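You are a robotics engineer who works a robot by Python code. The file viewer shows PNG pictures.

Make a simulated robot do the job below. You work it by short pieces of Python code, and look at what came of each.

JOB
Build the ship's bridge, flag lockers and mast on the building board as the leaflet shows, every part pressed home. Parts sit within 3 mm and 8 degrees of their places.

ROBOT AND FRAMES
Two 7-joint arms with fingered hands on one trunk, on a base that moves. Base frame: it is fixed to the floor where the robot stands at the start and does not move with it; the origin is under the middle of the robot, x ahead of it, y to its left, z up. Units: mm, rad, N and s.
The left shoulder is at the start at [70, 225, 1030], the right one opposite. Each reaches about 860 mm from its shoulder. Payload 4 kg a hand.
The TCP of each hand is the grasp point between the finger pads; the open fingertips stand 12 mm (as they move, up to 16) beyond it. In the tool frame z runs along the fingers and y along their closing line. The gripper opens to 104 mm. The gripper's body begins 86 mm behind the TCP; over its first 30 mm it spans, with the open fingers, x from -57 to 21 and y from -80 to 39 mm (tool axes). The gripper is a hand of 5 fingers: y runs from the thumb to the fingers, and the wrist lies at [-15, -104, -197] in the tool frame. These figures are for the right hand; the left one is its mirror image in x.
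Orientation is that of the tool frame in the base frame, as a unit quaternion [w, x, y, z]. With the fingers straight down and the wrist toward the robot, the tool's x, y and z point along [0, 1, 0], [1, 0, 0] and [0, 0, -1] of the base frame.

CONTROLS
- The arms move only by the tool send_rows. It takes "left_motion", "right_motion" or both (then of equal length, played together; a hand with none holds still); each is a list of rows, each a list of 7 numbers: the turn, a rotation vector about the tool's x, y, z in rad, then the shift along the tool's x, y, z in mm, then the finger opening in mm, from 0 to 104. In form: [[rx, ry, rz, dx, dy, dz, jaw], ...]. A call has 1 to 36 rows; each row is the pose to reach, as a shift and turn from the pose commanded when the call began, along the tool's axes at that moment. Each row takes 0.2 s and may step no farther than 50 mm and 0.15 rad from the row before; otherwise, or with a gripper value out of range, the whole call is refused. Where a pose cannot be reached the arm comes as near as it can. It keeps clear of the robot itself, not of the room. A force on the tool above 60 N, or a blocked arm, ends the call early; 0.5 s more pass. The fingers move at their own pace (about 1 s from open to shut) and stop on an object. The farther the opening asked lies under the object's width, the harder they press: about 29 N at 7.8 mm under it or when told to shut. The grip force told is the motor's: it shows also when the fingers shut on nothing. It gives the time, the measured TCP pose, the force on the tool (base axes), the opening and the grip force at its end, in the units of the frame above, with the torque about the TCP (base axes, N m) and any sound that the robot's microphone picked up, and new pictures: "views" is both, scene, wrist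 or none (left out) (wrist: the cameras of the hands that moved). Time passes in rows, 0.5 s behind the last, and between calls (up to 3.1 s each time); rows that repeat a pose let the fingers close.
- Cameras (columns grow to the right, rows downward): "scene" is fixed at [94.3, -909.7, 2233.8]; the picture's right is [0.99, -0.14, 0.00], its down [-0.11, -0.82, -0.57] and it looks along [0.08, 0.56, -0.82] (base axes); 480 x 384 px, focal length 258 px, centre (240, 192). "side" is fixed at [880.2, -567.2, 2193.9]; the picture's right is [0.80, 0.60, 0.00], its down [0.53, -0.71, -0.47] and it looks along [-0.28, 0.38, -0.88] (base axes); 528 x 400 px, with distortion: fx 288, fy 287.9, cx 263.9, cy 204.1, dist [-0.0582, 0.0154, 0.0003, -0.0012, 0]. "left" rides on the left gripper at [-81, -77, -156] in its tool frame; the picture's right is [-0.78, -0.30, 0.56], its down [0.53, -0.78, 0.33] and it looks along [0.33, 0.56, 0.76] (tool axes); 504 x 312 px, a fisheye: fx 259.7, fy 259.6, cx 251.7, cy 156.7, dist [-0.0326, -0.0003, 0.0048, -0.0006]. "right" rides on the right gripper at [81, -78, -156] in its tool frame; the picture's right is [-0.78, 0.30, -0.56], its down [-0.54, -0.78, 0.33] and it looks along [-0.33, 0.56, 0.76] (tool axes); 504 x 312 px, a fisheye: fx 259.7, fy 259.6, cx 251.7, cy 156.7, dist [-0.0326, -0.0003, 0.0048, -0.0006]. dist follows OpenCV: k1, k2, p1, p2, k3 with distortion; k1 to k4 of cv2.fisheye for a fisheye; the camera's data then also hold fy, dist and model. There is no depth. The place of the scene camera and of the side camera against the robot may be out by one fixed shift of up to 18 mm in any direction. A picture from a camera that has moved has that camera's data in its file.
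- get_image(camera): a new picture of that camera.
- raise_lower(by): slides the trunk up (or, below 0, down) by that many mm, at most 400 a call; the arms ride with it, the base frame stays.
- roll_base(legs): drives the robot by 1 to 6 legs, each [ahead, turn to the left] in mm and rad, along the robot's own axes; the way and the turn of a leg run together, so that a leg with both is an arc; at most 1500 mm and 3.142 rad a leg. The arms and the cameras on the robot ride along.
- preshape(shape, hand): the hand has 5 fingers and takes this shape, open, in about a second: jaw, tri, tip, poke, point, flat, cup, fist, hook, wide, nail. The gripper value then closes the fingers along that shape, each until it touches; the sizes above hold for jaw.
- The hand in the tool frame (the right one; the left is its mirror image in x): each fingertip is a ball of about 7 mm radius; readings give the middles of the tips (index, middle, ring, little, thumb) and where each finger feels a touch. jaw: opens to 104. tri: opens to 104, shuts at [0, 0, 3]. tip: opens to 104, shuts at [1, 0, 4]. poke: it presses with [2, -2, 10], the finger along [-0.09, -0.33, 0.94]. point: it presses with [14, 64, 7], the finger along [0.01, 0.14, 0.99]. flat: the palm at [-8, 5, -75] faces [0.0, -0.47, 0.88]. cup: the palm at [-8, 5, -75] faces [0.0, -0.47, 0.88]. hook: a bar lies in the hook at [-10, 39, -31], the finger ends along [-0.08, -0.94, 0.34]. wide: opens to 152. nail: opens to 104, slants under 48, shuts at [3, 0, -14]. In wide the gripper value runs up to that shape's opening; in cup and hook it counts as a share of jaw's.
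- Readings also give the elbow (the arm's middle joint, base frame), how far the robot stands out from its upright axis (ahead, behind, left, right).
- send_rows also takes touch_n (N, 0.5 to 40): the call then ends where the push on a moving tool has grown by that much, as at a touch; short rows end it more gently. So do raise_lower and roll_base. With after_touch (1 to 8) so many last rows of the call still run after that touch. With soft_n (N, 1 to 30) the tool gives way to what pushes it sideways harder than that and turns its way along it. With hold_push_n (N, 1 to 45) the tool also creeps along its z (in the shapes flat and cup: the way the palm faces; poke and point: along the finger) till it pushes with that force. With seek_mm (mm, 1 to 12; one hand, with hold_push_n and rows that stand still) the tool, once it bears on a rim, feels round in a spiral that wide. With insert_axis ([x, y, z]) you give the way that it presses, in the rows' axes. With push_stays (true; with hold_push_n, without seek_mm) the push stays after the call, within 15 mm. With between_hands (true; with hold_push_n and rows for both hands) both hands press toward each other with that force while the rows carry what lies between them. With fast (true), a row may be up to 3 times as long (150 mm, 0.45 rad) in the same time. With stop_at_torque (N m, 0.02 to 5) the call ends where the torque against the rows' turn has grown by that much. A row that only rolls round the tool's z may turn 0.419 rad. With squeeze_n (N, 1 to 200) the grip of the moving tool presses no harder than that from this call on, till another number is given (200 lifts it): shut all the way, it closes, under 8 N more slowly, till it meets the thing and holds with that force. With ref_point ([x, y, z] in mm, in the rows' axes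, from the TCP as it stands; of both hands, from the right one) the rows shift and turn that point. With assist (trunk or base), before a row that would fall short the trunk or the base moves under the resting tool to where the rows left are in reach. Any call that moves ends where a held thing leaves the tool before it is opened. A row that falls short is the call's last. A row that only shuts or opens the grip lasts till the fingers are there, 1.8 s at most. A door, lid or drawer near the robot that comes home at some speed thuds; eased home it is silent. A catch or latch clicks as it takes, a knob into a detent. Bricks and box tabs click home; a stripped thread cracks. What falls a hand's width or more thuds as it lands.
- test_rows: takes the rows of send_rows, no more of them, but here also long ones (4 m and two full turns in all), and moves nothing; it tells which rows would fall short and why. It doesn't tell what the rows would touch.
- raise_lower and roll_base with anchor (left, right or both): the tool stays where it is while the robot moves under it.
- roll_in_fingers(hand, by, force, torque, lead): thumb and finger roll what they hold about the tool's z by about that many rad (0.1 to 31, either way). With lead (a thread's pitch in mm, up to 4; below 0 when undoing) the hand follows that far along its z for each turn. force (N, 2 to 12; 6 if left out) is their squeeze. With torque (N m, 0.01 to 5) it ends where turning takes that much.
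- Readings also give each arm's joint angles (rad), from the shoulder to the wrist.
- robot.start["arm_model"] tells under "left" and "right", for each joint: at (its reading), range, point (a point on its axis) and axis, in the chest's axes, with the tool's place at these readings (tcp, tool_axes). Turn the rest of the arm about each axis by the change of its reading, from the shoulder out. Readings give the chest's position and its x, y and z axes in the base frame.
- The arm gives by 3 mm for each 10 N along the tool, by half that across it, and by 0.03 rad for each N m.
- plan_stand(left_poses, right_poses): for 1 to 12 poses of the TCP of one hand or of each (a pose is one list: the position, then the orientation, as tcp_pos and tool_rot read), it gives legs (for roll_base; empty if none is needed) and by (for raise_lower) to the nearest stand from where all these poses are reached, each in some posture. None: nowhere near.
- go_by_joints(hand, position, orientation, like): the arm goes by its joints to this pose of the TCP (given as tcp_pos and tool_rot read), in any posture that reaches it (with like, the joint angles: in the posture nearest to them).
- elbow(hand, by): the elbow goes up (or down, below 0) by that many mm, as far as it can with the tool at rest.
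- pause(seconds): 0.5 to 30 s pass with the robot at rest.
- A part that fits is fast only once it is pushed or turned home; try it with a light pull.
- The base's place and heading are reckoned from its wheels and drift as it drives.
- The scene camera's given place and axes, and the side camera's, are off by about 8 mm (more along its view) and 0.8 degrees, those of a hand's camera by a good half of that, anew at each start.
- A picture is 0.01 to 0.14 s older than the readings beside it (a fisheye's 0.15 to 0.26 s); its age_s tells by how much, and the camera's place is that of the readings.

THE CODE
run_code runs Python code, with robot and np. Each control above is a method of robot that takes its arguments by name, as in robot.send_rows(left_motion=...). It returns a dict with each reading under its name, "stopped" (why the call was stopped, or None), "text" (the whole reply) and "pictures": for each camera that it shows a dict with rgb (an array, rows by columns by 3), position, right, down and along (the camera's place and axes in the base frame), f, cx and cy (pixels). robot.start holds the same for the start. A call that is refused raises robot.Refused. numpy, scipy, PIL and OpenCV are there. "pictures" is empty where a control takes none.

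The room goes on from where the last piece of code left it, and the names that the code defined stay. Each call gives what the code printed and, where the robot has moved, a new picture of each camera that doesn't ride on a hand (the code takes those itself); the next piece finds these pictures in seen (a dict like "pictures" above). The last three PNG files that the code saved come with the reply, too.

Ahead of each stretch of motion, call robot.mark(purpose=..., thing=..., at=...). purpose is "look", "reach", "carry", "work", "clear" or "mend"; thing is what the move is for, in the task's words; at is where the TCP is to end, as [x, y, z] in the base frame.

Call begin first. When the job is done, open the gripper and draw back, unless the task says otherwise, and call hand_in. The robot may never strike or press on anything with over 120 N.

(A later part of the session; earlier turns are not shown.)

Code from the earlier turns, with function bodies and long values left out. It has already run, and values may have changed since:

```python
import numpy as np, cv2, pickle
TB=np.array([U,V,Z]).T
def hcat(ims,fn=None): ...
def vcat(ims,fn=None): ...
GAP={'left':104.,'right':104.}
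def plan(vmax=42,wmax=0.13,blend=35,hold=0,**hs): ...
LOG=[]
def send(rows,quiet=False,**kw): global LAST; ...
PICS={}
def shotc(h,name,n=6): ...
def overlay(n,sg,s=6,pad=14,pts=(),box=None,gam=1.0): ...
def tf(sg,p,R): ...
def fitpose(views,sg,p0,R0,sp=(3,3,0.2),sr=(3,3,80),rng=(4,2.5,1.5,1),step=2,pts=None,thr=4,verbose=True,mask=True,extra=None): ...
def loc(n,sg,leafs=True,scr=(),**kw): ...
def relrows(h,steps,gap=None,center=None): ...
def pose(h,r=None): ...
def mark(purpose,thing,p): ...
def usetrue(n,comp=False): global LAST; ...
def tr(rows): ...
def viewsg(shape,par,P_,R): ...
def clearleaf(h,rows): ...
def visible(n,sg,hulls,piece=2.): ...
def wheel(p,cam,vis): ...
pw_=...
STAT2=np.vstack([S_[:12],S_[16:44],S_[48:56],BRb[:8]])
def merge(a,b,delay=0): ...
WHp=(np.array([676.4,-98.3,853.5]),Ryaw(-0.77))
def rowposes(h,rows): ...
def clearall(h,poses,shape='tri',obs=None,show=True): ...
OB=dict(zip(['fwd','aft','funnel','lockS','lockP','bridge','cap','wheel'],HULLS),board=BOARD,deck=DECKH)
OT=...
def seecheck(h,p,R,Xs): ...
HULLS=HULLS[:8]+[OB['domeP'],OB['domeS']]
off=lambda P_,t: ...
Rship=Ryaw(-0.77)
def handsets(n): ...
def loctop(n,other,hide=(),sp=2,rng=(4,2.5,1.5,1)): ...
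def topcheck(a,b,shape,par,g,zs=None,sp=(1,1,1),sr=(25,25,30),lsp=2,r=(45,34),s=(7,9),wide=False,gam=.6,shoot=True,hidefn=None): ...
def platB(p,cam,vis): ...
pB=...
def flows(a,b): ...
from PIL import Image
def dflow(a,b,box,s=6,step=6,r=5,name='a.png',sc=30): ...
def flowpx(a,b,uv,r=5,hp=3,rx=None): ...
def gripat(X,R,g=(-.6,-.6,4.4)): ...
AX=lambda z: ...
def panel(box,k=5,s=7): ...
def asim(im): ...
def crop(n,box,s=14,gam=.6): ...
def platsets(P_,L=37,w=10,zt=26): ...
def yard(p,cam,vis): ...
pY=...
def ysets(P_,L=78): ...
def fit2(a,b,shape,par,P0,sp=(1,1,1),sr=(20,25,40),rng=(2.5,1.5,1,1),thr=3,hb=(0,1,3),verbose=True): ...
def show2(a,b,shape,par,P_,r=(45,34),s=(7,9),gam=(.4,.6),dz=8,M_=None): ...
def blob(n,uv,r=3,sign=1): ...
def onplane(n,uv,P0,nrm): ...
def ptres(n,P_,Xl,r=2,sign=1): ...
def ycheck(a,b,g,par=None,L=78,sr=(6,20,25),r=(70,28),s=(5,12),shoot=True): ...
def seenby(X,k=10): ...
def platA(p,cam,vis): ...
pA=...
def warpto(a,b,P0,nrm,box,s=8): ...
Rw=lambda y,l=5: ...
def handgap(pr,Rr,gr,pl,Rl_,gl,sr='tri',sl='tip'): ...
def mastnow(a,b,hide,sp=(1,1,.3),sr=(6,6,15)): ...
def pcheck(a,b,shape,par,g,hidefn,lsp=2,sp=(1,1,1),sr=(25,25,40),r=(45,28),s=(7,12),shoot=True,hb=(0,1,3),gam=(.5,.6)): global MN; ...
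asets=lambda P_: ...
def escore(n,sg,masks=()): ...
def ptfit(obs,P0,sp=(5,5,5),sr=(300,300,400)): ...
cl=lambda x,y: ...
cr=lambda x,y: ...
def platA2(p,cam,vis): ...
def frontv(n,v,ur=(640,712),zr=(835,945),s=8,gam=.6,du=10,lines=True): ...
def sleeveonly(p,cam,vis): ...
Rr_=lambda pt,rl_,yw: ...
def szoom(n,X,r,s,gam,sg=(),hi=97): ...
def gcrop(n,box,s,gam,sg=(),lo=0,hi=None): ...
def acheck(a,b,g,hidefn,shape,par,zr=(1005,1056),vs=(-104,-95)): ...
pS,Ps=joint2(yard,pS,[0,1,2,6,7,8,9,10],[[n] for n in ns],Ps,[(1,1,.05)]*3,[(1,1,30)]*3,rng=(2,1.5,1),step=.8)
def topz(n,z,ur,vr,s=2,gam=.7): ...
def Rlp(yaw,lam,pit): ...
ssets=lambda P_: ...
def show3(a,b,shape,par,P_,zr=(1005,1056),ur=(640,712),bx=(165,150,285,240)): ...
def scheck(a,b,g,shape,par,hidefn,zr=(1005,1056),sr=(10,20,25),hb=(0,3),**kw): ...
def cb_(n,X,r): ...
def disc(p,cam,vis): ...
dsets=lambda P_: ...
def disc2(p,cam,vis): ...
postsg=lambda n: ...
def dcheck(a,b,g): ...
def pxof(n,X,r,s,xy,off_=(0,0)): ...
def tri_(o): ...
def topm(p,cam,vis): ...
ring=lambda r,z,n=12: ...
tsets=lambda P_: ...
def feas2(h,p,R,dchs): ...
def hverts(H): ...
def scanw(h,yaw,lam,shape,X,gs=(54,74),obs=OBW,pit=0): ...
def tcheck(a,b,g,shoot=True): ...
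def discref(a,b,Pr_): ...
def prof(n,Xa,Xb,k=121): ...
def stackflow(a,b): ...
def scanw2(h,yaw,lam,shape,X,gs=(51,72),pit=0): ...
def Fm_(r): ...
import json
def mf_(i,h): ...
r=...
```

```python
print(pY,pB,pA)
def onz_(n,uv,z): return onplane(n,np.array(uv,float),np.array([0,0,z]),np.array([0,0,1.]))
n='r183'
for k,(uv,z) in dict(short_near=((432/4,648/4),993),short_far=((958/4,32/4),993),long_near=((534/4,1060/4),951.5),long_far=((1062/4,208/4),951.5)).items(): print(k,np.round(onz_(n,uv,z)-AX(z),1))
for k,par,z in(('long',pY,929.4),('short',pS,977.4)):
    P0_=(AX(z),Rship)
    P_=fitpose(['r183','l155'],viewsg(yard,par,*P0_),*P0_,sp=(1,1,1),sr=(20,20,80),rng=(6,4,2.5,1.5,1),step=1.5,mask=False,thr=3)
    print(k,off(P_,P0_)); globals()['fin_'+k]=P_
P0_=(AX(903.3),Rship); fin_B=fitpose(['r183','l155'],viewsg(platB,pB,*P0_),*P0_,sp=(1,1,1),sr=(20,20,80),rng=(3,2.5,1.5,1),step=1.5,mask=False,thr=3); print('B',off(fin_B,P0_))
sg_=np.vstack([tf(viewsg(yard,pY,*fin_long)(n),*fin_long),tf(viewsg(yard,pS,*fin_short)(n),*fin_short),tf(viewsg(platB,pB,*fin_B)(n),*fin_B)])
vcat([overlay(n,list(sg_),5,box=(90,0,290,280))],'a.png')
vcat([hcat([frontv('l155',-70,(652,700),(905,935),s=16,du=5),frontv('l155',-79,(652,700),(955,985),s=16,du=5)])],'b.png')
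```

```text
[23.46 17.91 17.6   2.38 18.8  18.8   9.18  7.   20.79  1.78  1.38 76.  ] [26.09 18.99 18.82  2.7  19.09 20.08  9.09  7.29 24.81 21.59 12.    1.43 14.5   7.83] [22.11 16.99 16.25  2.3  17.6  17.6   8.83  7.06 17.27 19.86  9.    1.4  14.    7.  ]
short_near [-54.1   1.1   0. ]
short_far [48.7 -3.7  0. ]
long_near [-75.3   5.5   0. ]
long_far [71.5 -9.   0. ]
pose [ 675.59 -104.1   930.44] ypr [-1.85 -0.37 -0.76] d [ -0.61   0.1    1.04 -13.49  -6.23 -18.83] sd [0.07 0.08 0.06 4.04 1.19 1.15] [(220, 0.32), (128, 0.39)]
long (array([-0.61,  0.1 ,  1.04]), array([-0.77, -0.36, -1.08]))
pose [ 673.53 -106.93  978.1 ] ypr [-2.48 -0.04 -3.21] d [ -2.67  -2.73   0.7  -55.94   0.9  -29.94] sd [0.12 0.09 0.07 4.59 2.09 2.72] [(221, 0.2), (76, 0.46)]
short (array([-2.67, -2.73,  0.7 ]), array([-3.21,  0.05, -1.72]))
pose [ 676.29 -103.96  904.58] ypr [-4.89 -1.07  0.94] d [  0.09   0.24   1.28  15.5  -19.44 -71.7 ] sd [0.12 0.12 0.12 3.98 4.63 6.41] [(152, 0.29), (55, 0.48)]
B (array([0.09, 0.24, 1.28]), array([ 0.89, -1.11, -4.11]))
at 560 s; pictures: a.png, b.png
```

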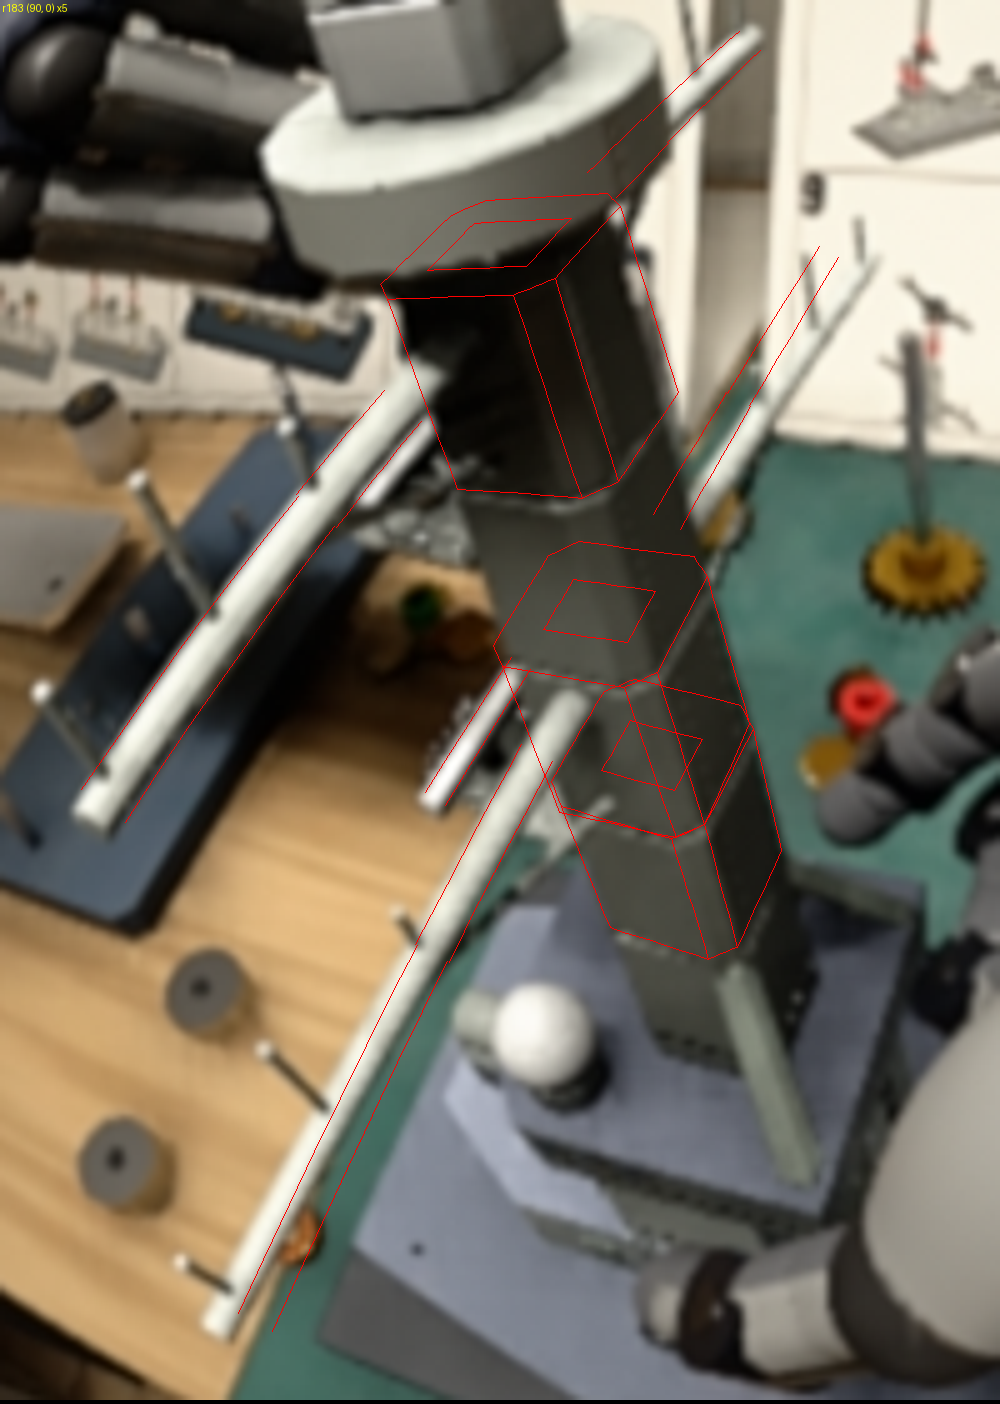

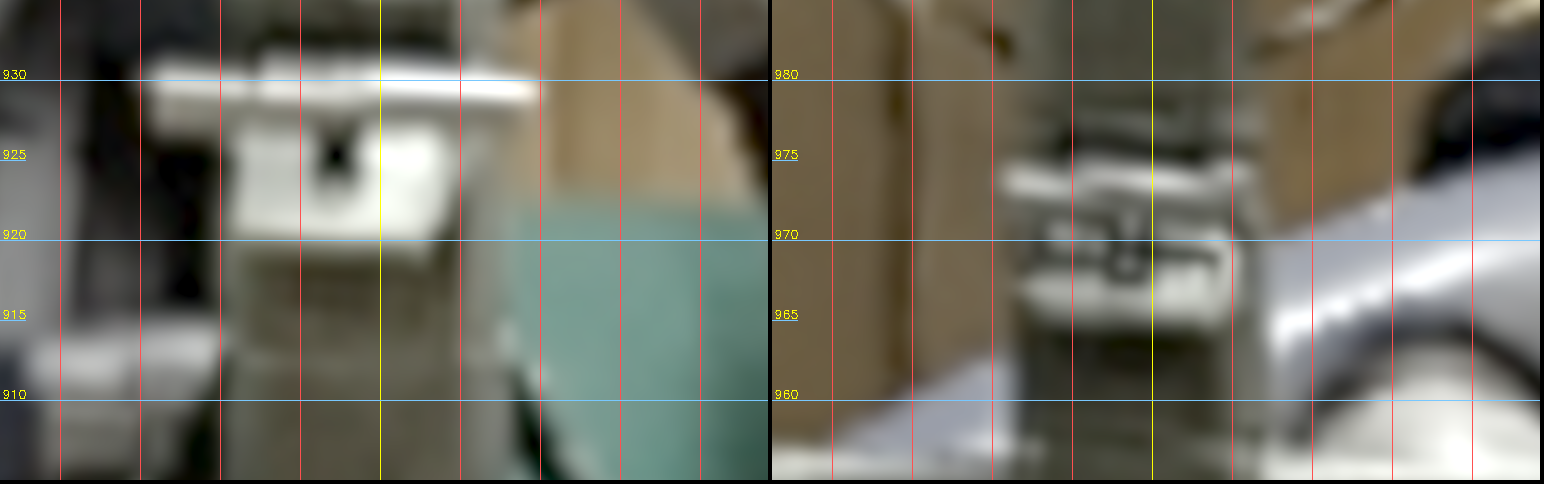

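```python
usetrue('r183'); pr0,Rr0=pose('right'); pl0,Rl0=pose('left')
pRe=np.array([590,-330,1010.]); RRe=Rlp(0,-28,0)
pLe=pl0+[-110,120,90]
rowsR=plan(vmax=36,wmax=.1,blend=24,right=[(pr0-Rr0[:,2]*35,Rr0,78),(pr0-Rr0[:,2]*90,Rr0,92),(pRe,RRe,104)])
rowsL=plan(vmax=30,wmax=.1,blend=24,left=[(pl0-Rl0[:,2]*50+[0,0,10],Rl0,55),(pLe,Rl0,104)])
GAP0=dict(GAP); rows=merge(rowsR,rowsL,0)
ok=tr(rows); o=clearall('right',rowposes('right',rows),'tip',obs=OB|OT); o=clearall('left',rowposes('left',rows),'tip',obs=OB|OT); clearleaf('left',rows['left_motion'])
print(seecheck('left',pLe,Rl0,[AX(1050),AX(850),[676,-300,800]]))
```

```text
true r183 [ 678.03 -112.78  863.26] [-0.75  0.15 41.61]
9 rows; every row is in reach
[ 678. -127.  879.] [ 0.01  0.66 -0.75] 76 (8, 'wheel', [0, -47, 3])
[ 678. -149.  904.] [ 0.01  0.66 -0.75] 83 (24, 'wheel', [0, -51, 3])
[ 676. -174.  931.] [ 0.01  0.66 -0.75] 92 (48, 'sleeveY', [0, -55, 3])
[ 660. -204.  946.] [ 0.01  0.63 -0.78] 94 (66, 'wheel', [0, -56, 3])
[ 644. -233.  961.] [ 0.    0.59 -0.81] 97 (81, 'cap', [0, 55, 4])
[ 627. -263.  976.] [ 0.    0.56 -0.83] 99 (96, 'cap', [0, 56, 4])
[ 610. -293.  991.] [ 0.    0.52 -0.86] 101 (111, 'cap', [0, 58, 4])
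[ 598. -316. 1003.] [ 0.    0.49 -0.87] 103 (122, 'cap', [0, 58, 4])
[ 590. -330. 1010.] [-0.    0.47 -0.88] 104 (129, 'cap', [0, 59, 4])
[772.  -8. 953.] [ 0.58 -0.42 -0.7 ] 37 (31, 'platB', [-8, 42, -25])
[759.   2. 973.] [ 0.58 -0.42 -0.7 ] 48 (41, 'platB', [-3, 37, -5])
[743.  17. 990.] [ 0.58 -0.42 -0.7 ] 60 (53, 'platB', [0, 37, 4])
[726.  38. 999.] [ 0.58 -0.42 -0.7 ] 70 (63, 'platB', [0, 42, 4])
[ 709.   59. 1009.] [ 0.58 -0.42 -0.7 ] 81 (79, 'platB', [0, 47, 4])
[ 692.   80. 1018.] [ 0.58 -0.42 -0.7 ] 91 (95, 'platB', [0, 52, 4])
[ 678.   97. 1026.] [ 0.58 -0.42 -0.7 ] 99 (109, 'platB', [0, 57, 4])
[ 670.  106. 1030.] [ 0.58 -0.42 -0.7 ] 104 (116, 'platB', [0, 59, 4])
[ 670.  106. 1030.] [ 0.58 -0.42 -0.7 ] 104 (116, 'platB', [0, 59, 4])
camera, hand to leaflet [336.59 224.41]
(array([ 574.37,  274.39, 1081.99]), array([[193.87, 150.44],
       [310.21, 134.22],
       [286.15, 116.69]]), array([-25.26,  57.85,  49.24]))
at 560 s; pictures: scene, side
```

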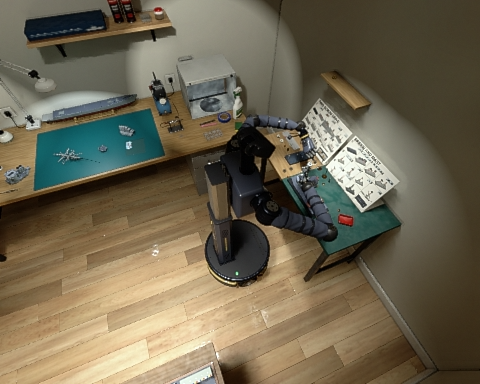

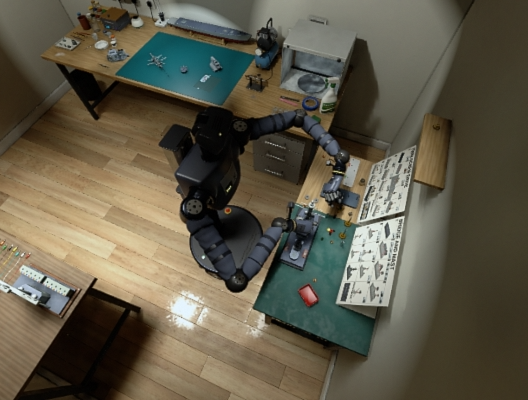

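```python
pLe=pl0+[-100,165,90]
rowsL=plan(vmax=32,wmax=.1,blend=24,left=[(pl0-Rl0[:,2]*50+[0,10,10],Rl0,55),(pLe,Rl0,104)])
rows=merge(rowsR,rowsL,0)
if tr(rows):
    mark('clear','ship model',pRe); r=send(rows)
    print([l for l in r['text'].split('\n') if 'heard' in l or 'stopped' in l])
    shotc('right','r184',6); shotc('left','l156',6)
    loc('r184',visible('r184',STAT2,HULLS),True,sp=4,rng=(6,4,2.5,1.5,1)); loc('l156',visible('l156',STAT2,HULLS),True,sp=4,rng=(6,4,2.5,1.5,1))
    vcat([Image.fromarray(np.asarray(PICS[n]['rgb']).astype(np.uint8)).resize((1512,936),Image.BICUBIC) for n in('r184',)],'a.png')
    vcat([Image.fromarray(np.asarray(PICS[n]['rgb']).astype(np.uint8)).resize((1512,936),Image.BICUBIC) for n in('l156',)],'b.png')
```

```text
9 rows; every row is in reach
t 561.9 stopped  
  right T [ 588.3  -329.38 1011.4 ] ypr [-0.36  0.01 28.49] F [0.03 0.1  1.1 ] Fm  gap 95.9 grip 0.0 q [1.669, 1.361, -1.494, 2.45, 1.274, -0.991, 1.375] 
   touch None
  left T [ 680.63  149.67 1030.7 ] ypr [-125.88   -0.38   45.9 ] F [-0.63 -0.04 -0.2 ] Fm  gap 93.4 grip 0.0 q [1.445, 1.346, -1.292, 1.648, -0.689, 1.306, 0.918] 
   touch None
[]
loc r184 leaf 28 screws 7 edges 259 0.14 shift [-0.33 -0.17 -1.43] [ 0.59 -1.54  0.49] tcp true [ 588.36 -328.52 1010.34] read [ 588.3  -329.38 1011.4 ] [ 588.42 -328.49 1011.65]
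loc l156 leaf 1 screws 5 edges 107 0.17 shift [-0.94  1.63  0.37] [ 2.08 -1.58  0.42] tcp true [ 680.19  150.59 1030.53] read [ 680.63  149.67 1030.7 ] [ 680.98  148.81 1030.38]
at 564 s; pictures: scene, side, a.png, b.png
```

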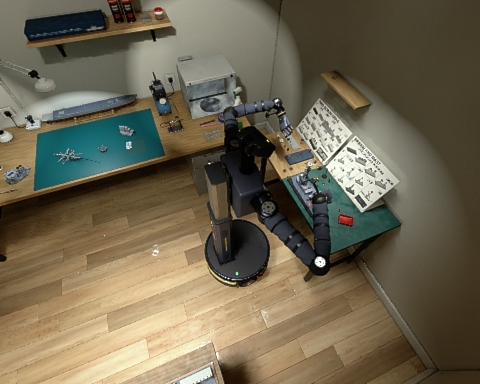

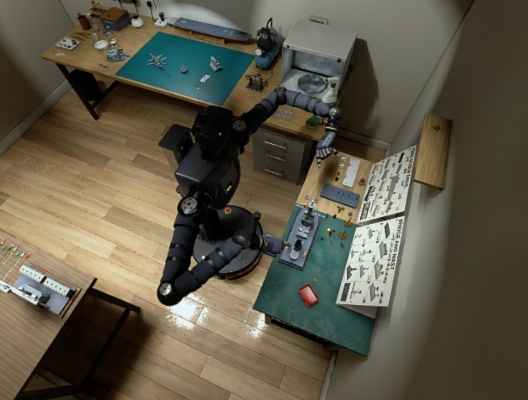

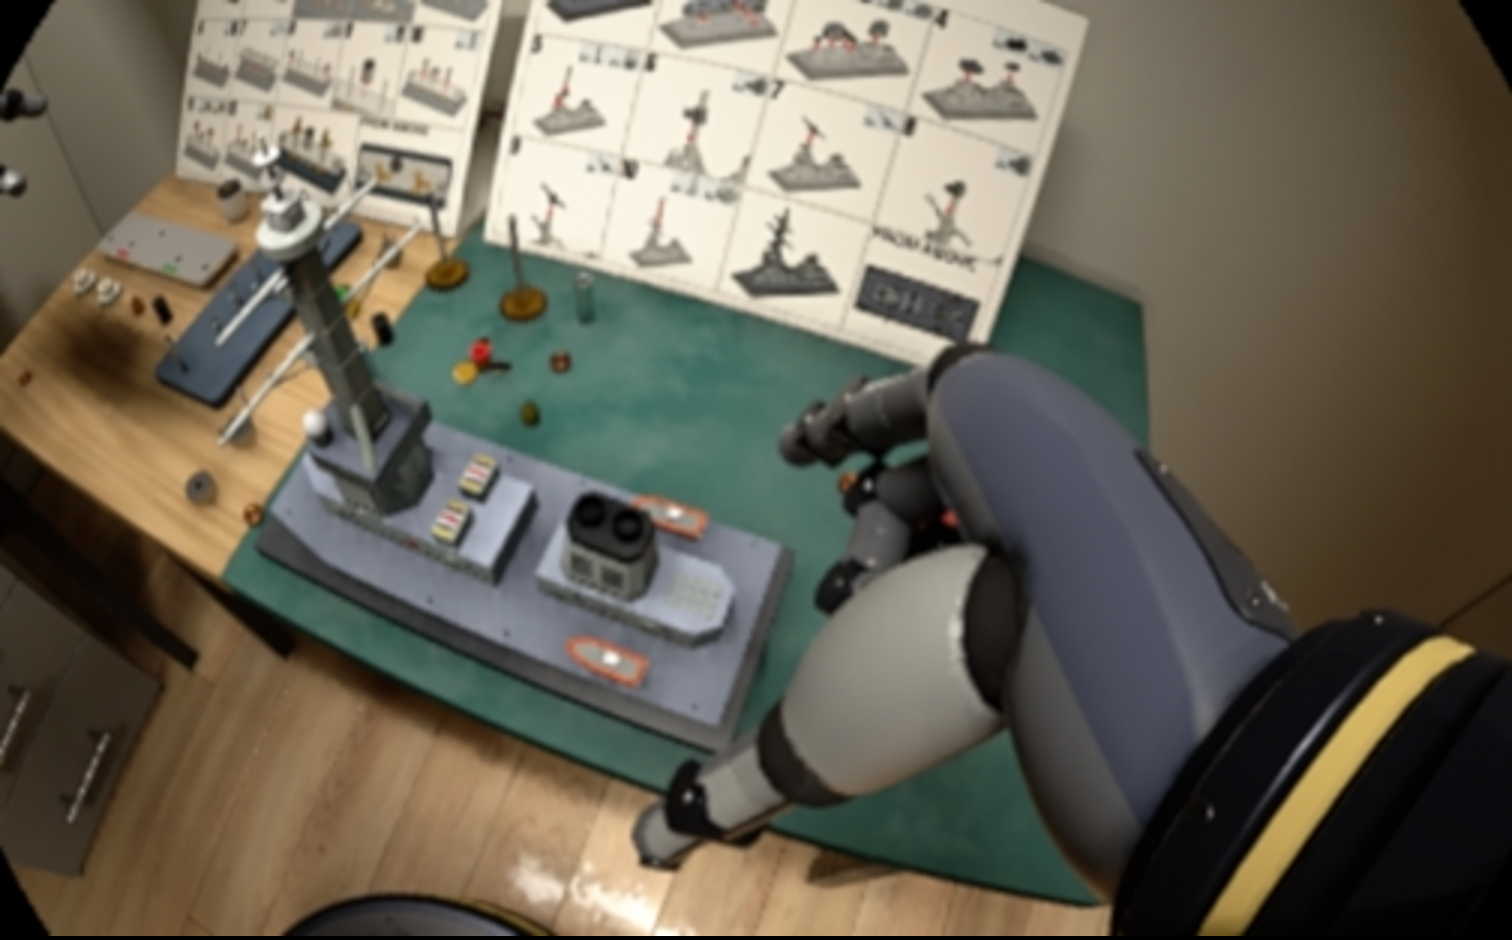

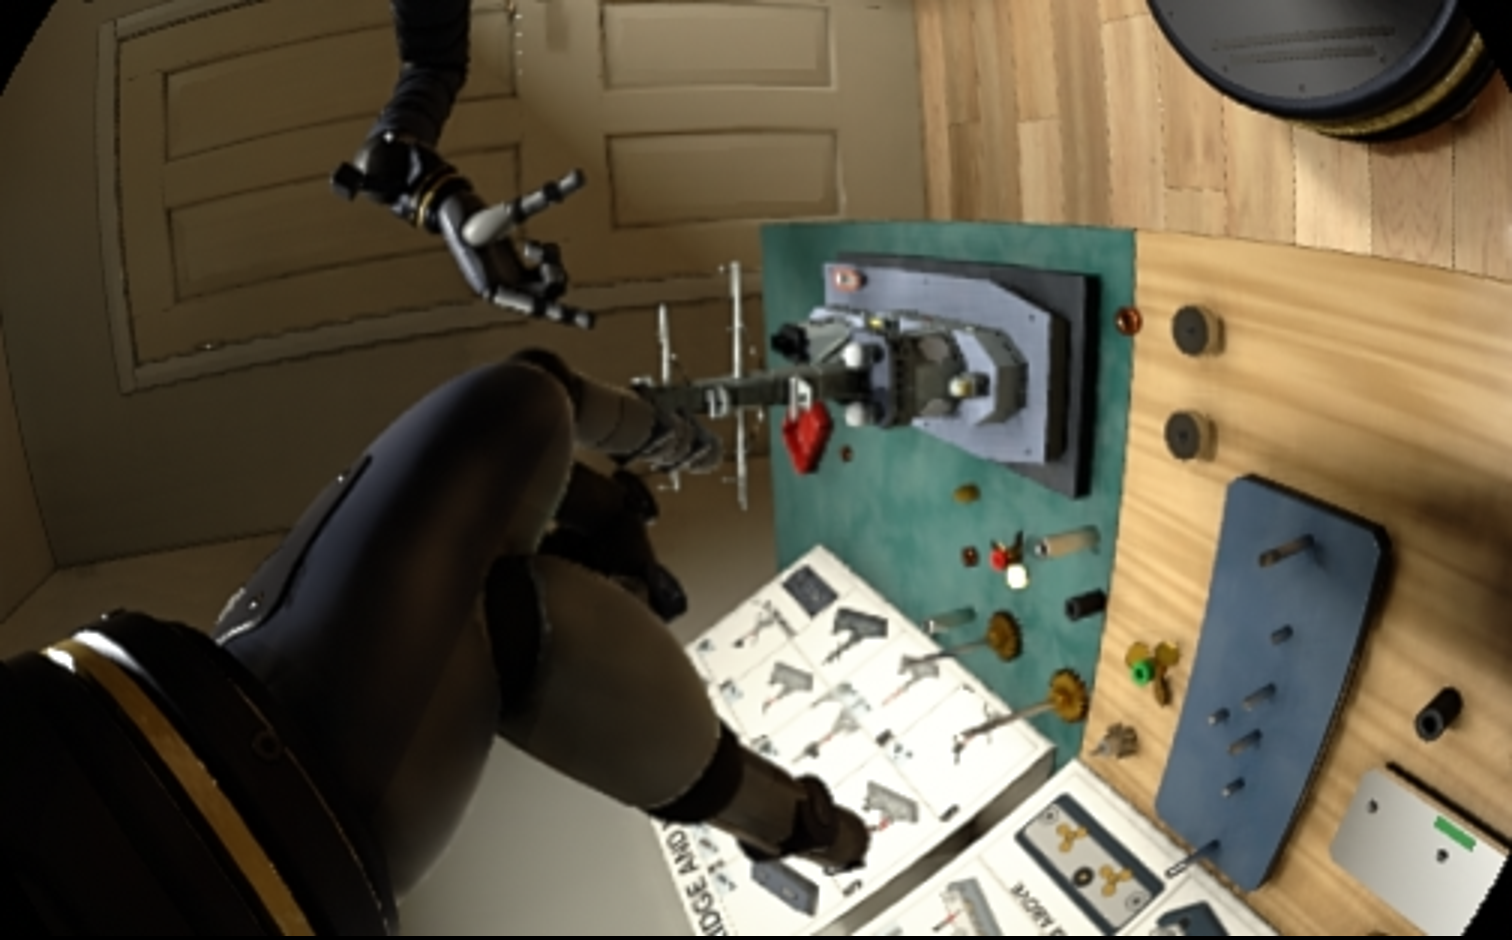

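```python
for i,t_ in enumerate(LOG):
    d={l.split(': ')[0]:l.split(': ',1)[1] for l in t_.split('\n') if ': ' in l}
    if 'heard' in d:
        hs_=[h for h in('right','left') if h+'_touch' in d]
        print(i,d['time'],d['heard'],[(h[0],(TB.T@np.array(json.loads(d[h+'_tcp_pos']))).round().astype(int).tolist(),d[h+'_finger_gap']) for h in (hs_ or ('right','left'))])
n='r184'
for k,(a_,b_,z) in dict(short=((220,342),(374,183),993),long=((222,441),(418,224),951.5)).items():
    A_=onz_(n,np.array(a_)/3,z); B_=onz_(n,np.array(b_)/3,z); print(k,(A_-AX(z)).round(1),(B_-AX(z)).round(1),'yaw vs ship',round(float(np.degrees(np.arctan2(B_[1]-A_[1],B_[0]-A_[0]))+.77),1))
vcat([overlay(n,list(visible(n,STAT2,HULLS))+list(tf(viewsg(wheel,pw_,*WHp)(n),*WHp)),5,box=(60,40,280,260))],'a.png')
```

```text
7 28.1 snap [('r', [674, -111, 812], '48.9'), ('l', [790, 97, 902], '35.6')]
17 48.6 snap [('r', [629, -264, 806], '8.7'), ('l', [775, -5, 906], '35.2')]
18 49.4 pop [('r', [629, -264, 810], '8.3'), ('l', [775, -5, 906], '35.2')]
19 51.9 snap [('r', [630, -264, 806], '8.2'), ('l', [775, -5, 906], '35.0')]
29 73.9 snap [('r', [721, -267, 805], '9.1'), ('l', [843, -5, 905], '35.4')]
34 83.9 snap [('l', [676, -266, 810], '35.8')]
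42 100.7 snap [('r', [690, -158, 834], '9.4'), ('l', [790, 95, 906], '23.8')]
52 121.3 snap [('r', [661, -159, 832], '9.0'), ('l', [790, 94, 907], '24.3')]
62 140.1 snap [('r', [678, -51, 830], '5.7'), ('l', [790, 94, 906], '24.3')]
66 149.2 snap [('l', [673, -247, 847], '24.3')]
69 151.9 pop [('l', [671, -248, 848], '24.4')]
80 171.5 snap [('l', [675, -268, 813], '37.4')]
89 192.9 snap [('l', [677, -96, 845], '43.0')]
98 213.1 snap [('l', [674, -250, 875], '9.7')]
99 213.9 pop [('l', [673, -248, 878], '9.7')]
104 224.1 snap [('l', [673, -246, 845], '23.9')]
110 239.1 snap [('l', [680, -99, 867], '48.5')]
111 240.0 pop [('l', [680, -99, 867], '48.5')]
117 252.2 snap [('l', [679, -98, 840], '45.3')]
125 270.2 pop [('r', [690, -82, 882], '2.6')]
133 295.6 snap [('r', [652, -85, 884], '7.8')]
141 313.0 snap [('r', [692, -84, 888], '4.8')]
147 328.4 snap [('r', [676, -100, 843], '46.7')]
155 353.5 snap [('l', [677, -104, 921], '2.5')]
164 381.4 pop [('r', [676, -102, 990], '14.1')]
175 404.7 pop [('r', [677, -103, 922], '13.5')]
176 406.3 snap [('r', [678, -103, 921], '35.9'), ('l', [774, -13, 952], '28.7')]
230 536.2 snap [('r', [676, -108, 1023], '10.9')]
238 553.0 snap [('r', [676, -115, 864], '50.1')]
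short [-53.5   0.7   0. ] [51.2 -4.3  0. ] yaw vs ship -2.0
long [-74.4   5.5   0. ] [72.8 -6.3  0. ] yaw vs ship -3.8
at 564 s; pictures: a.png
```

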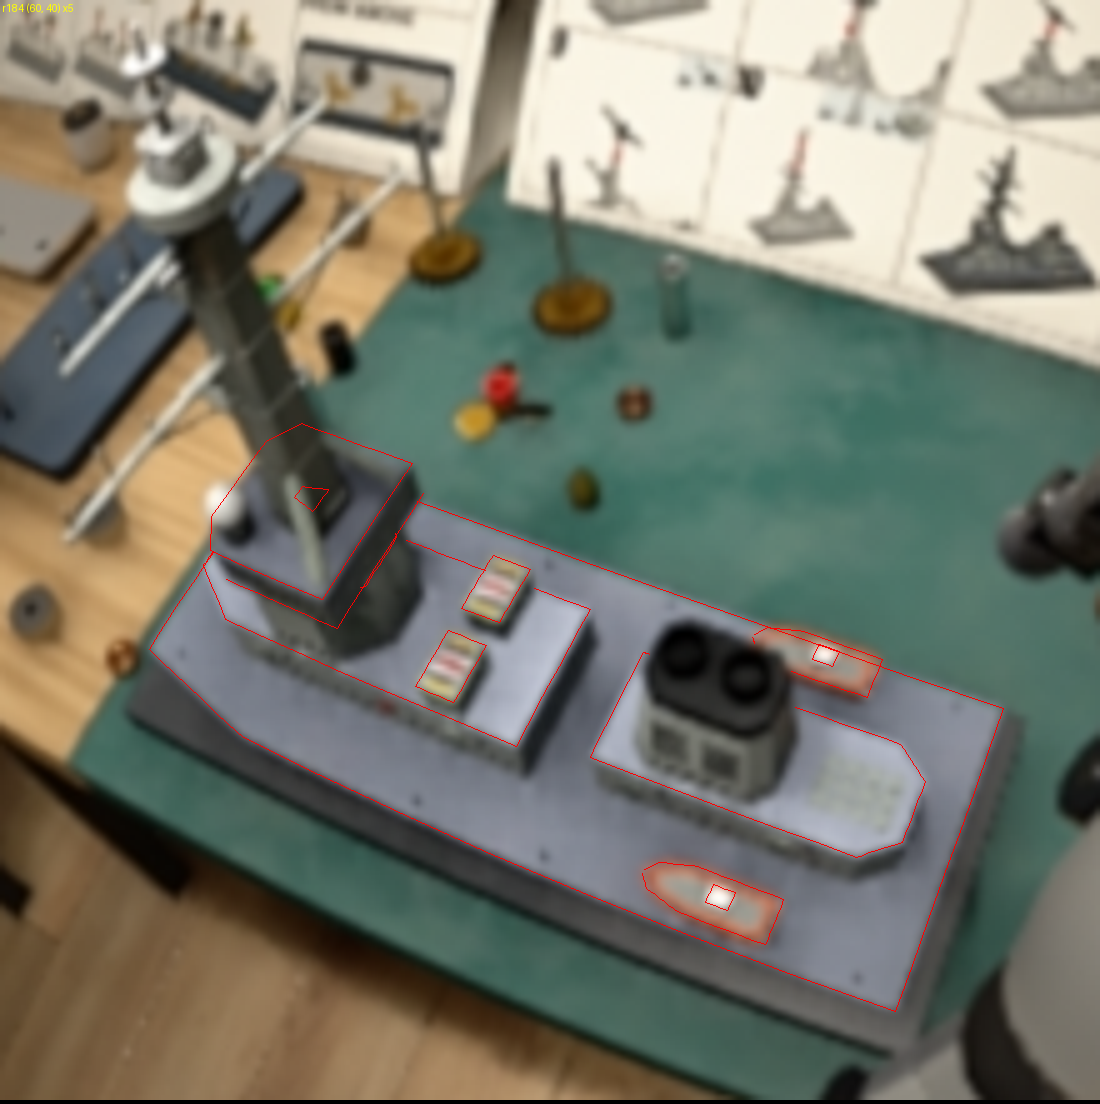

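Request:
hand_in()

```text
Handed in.
```

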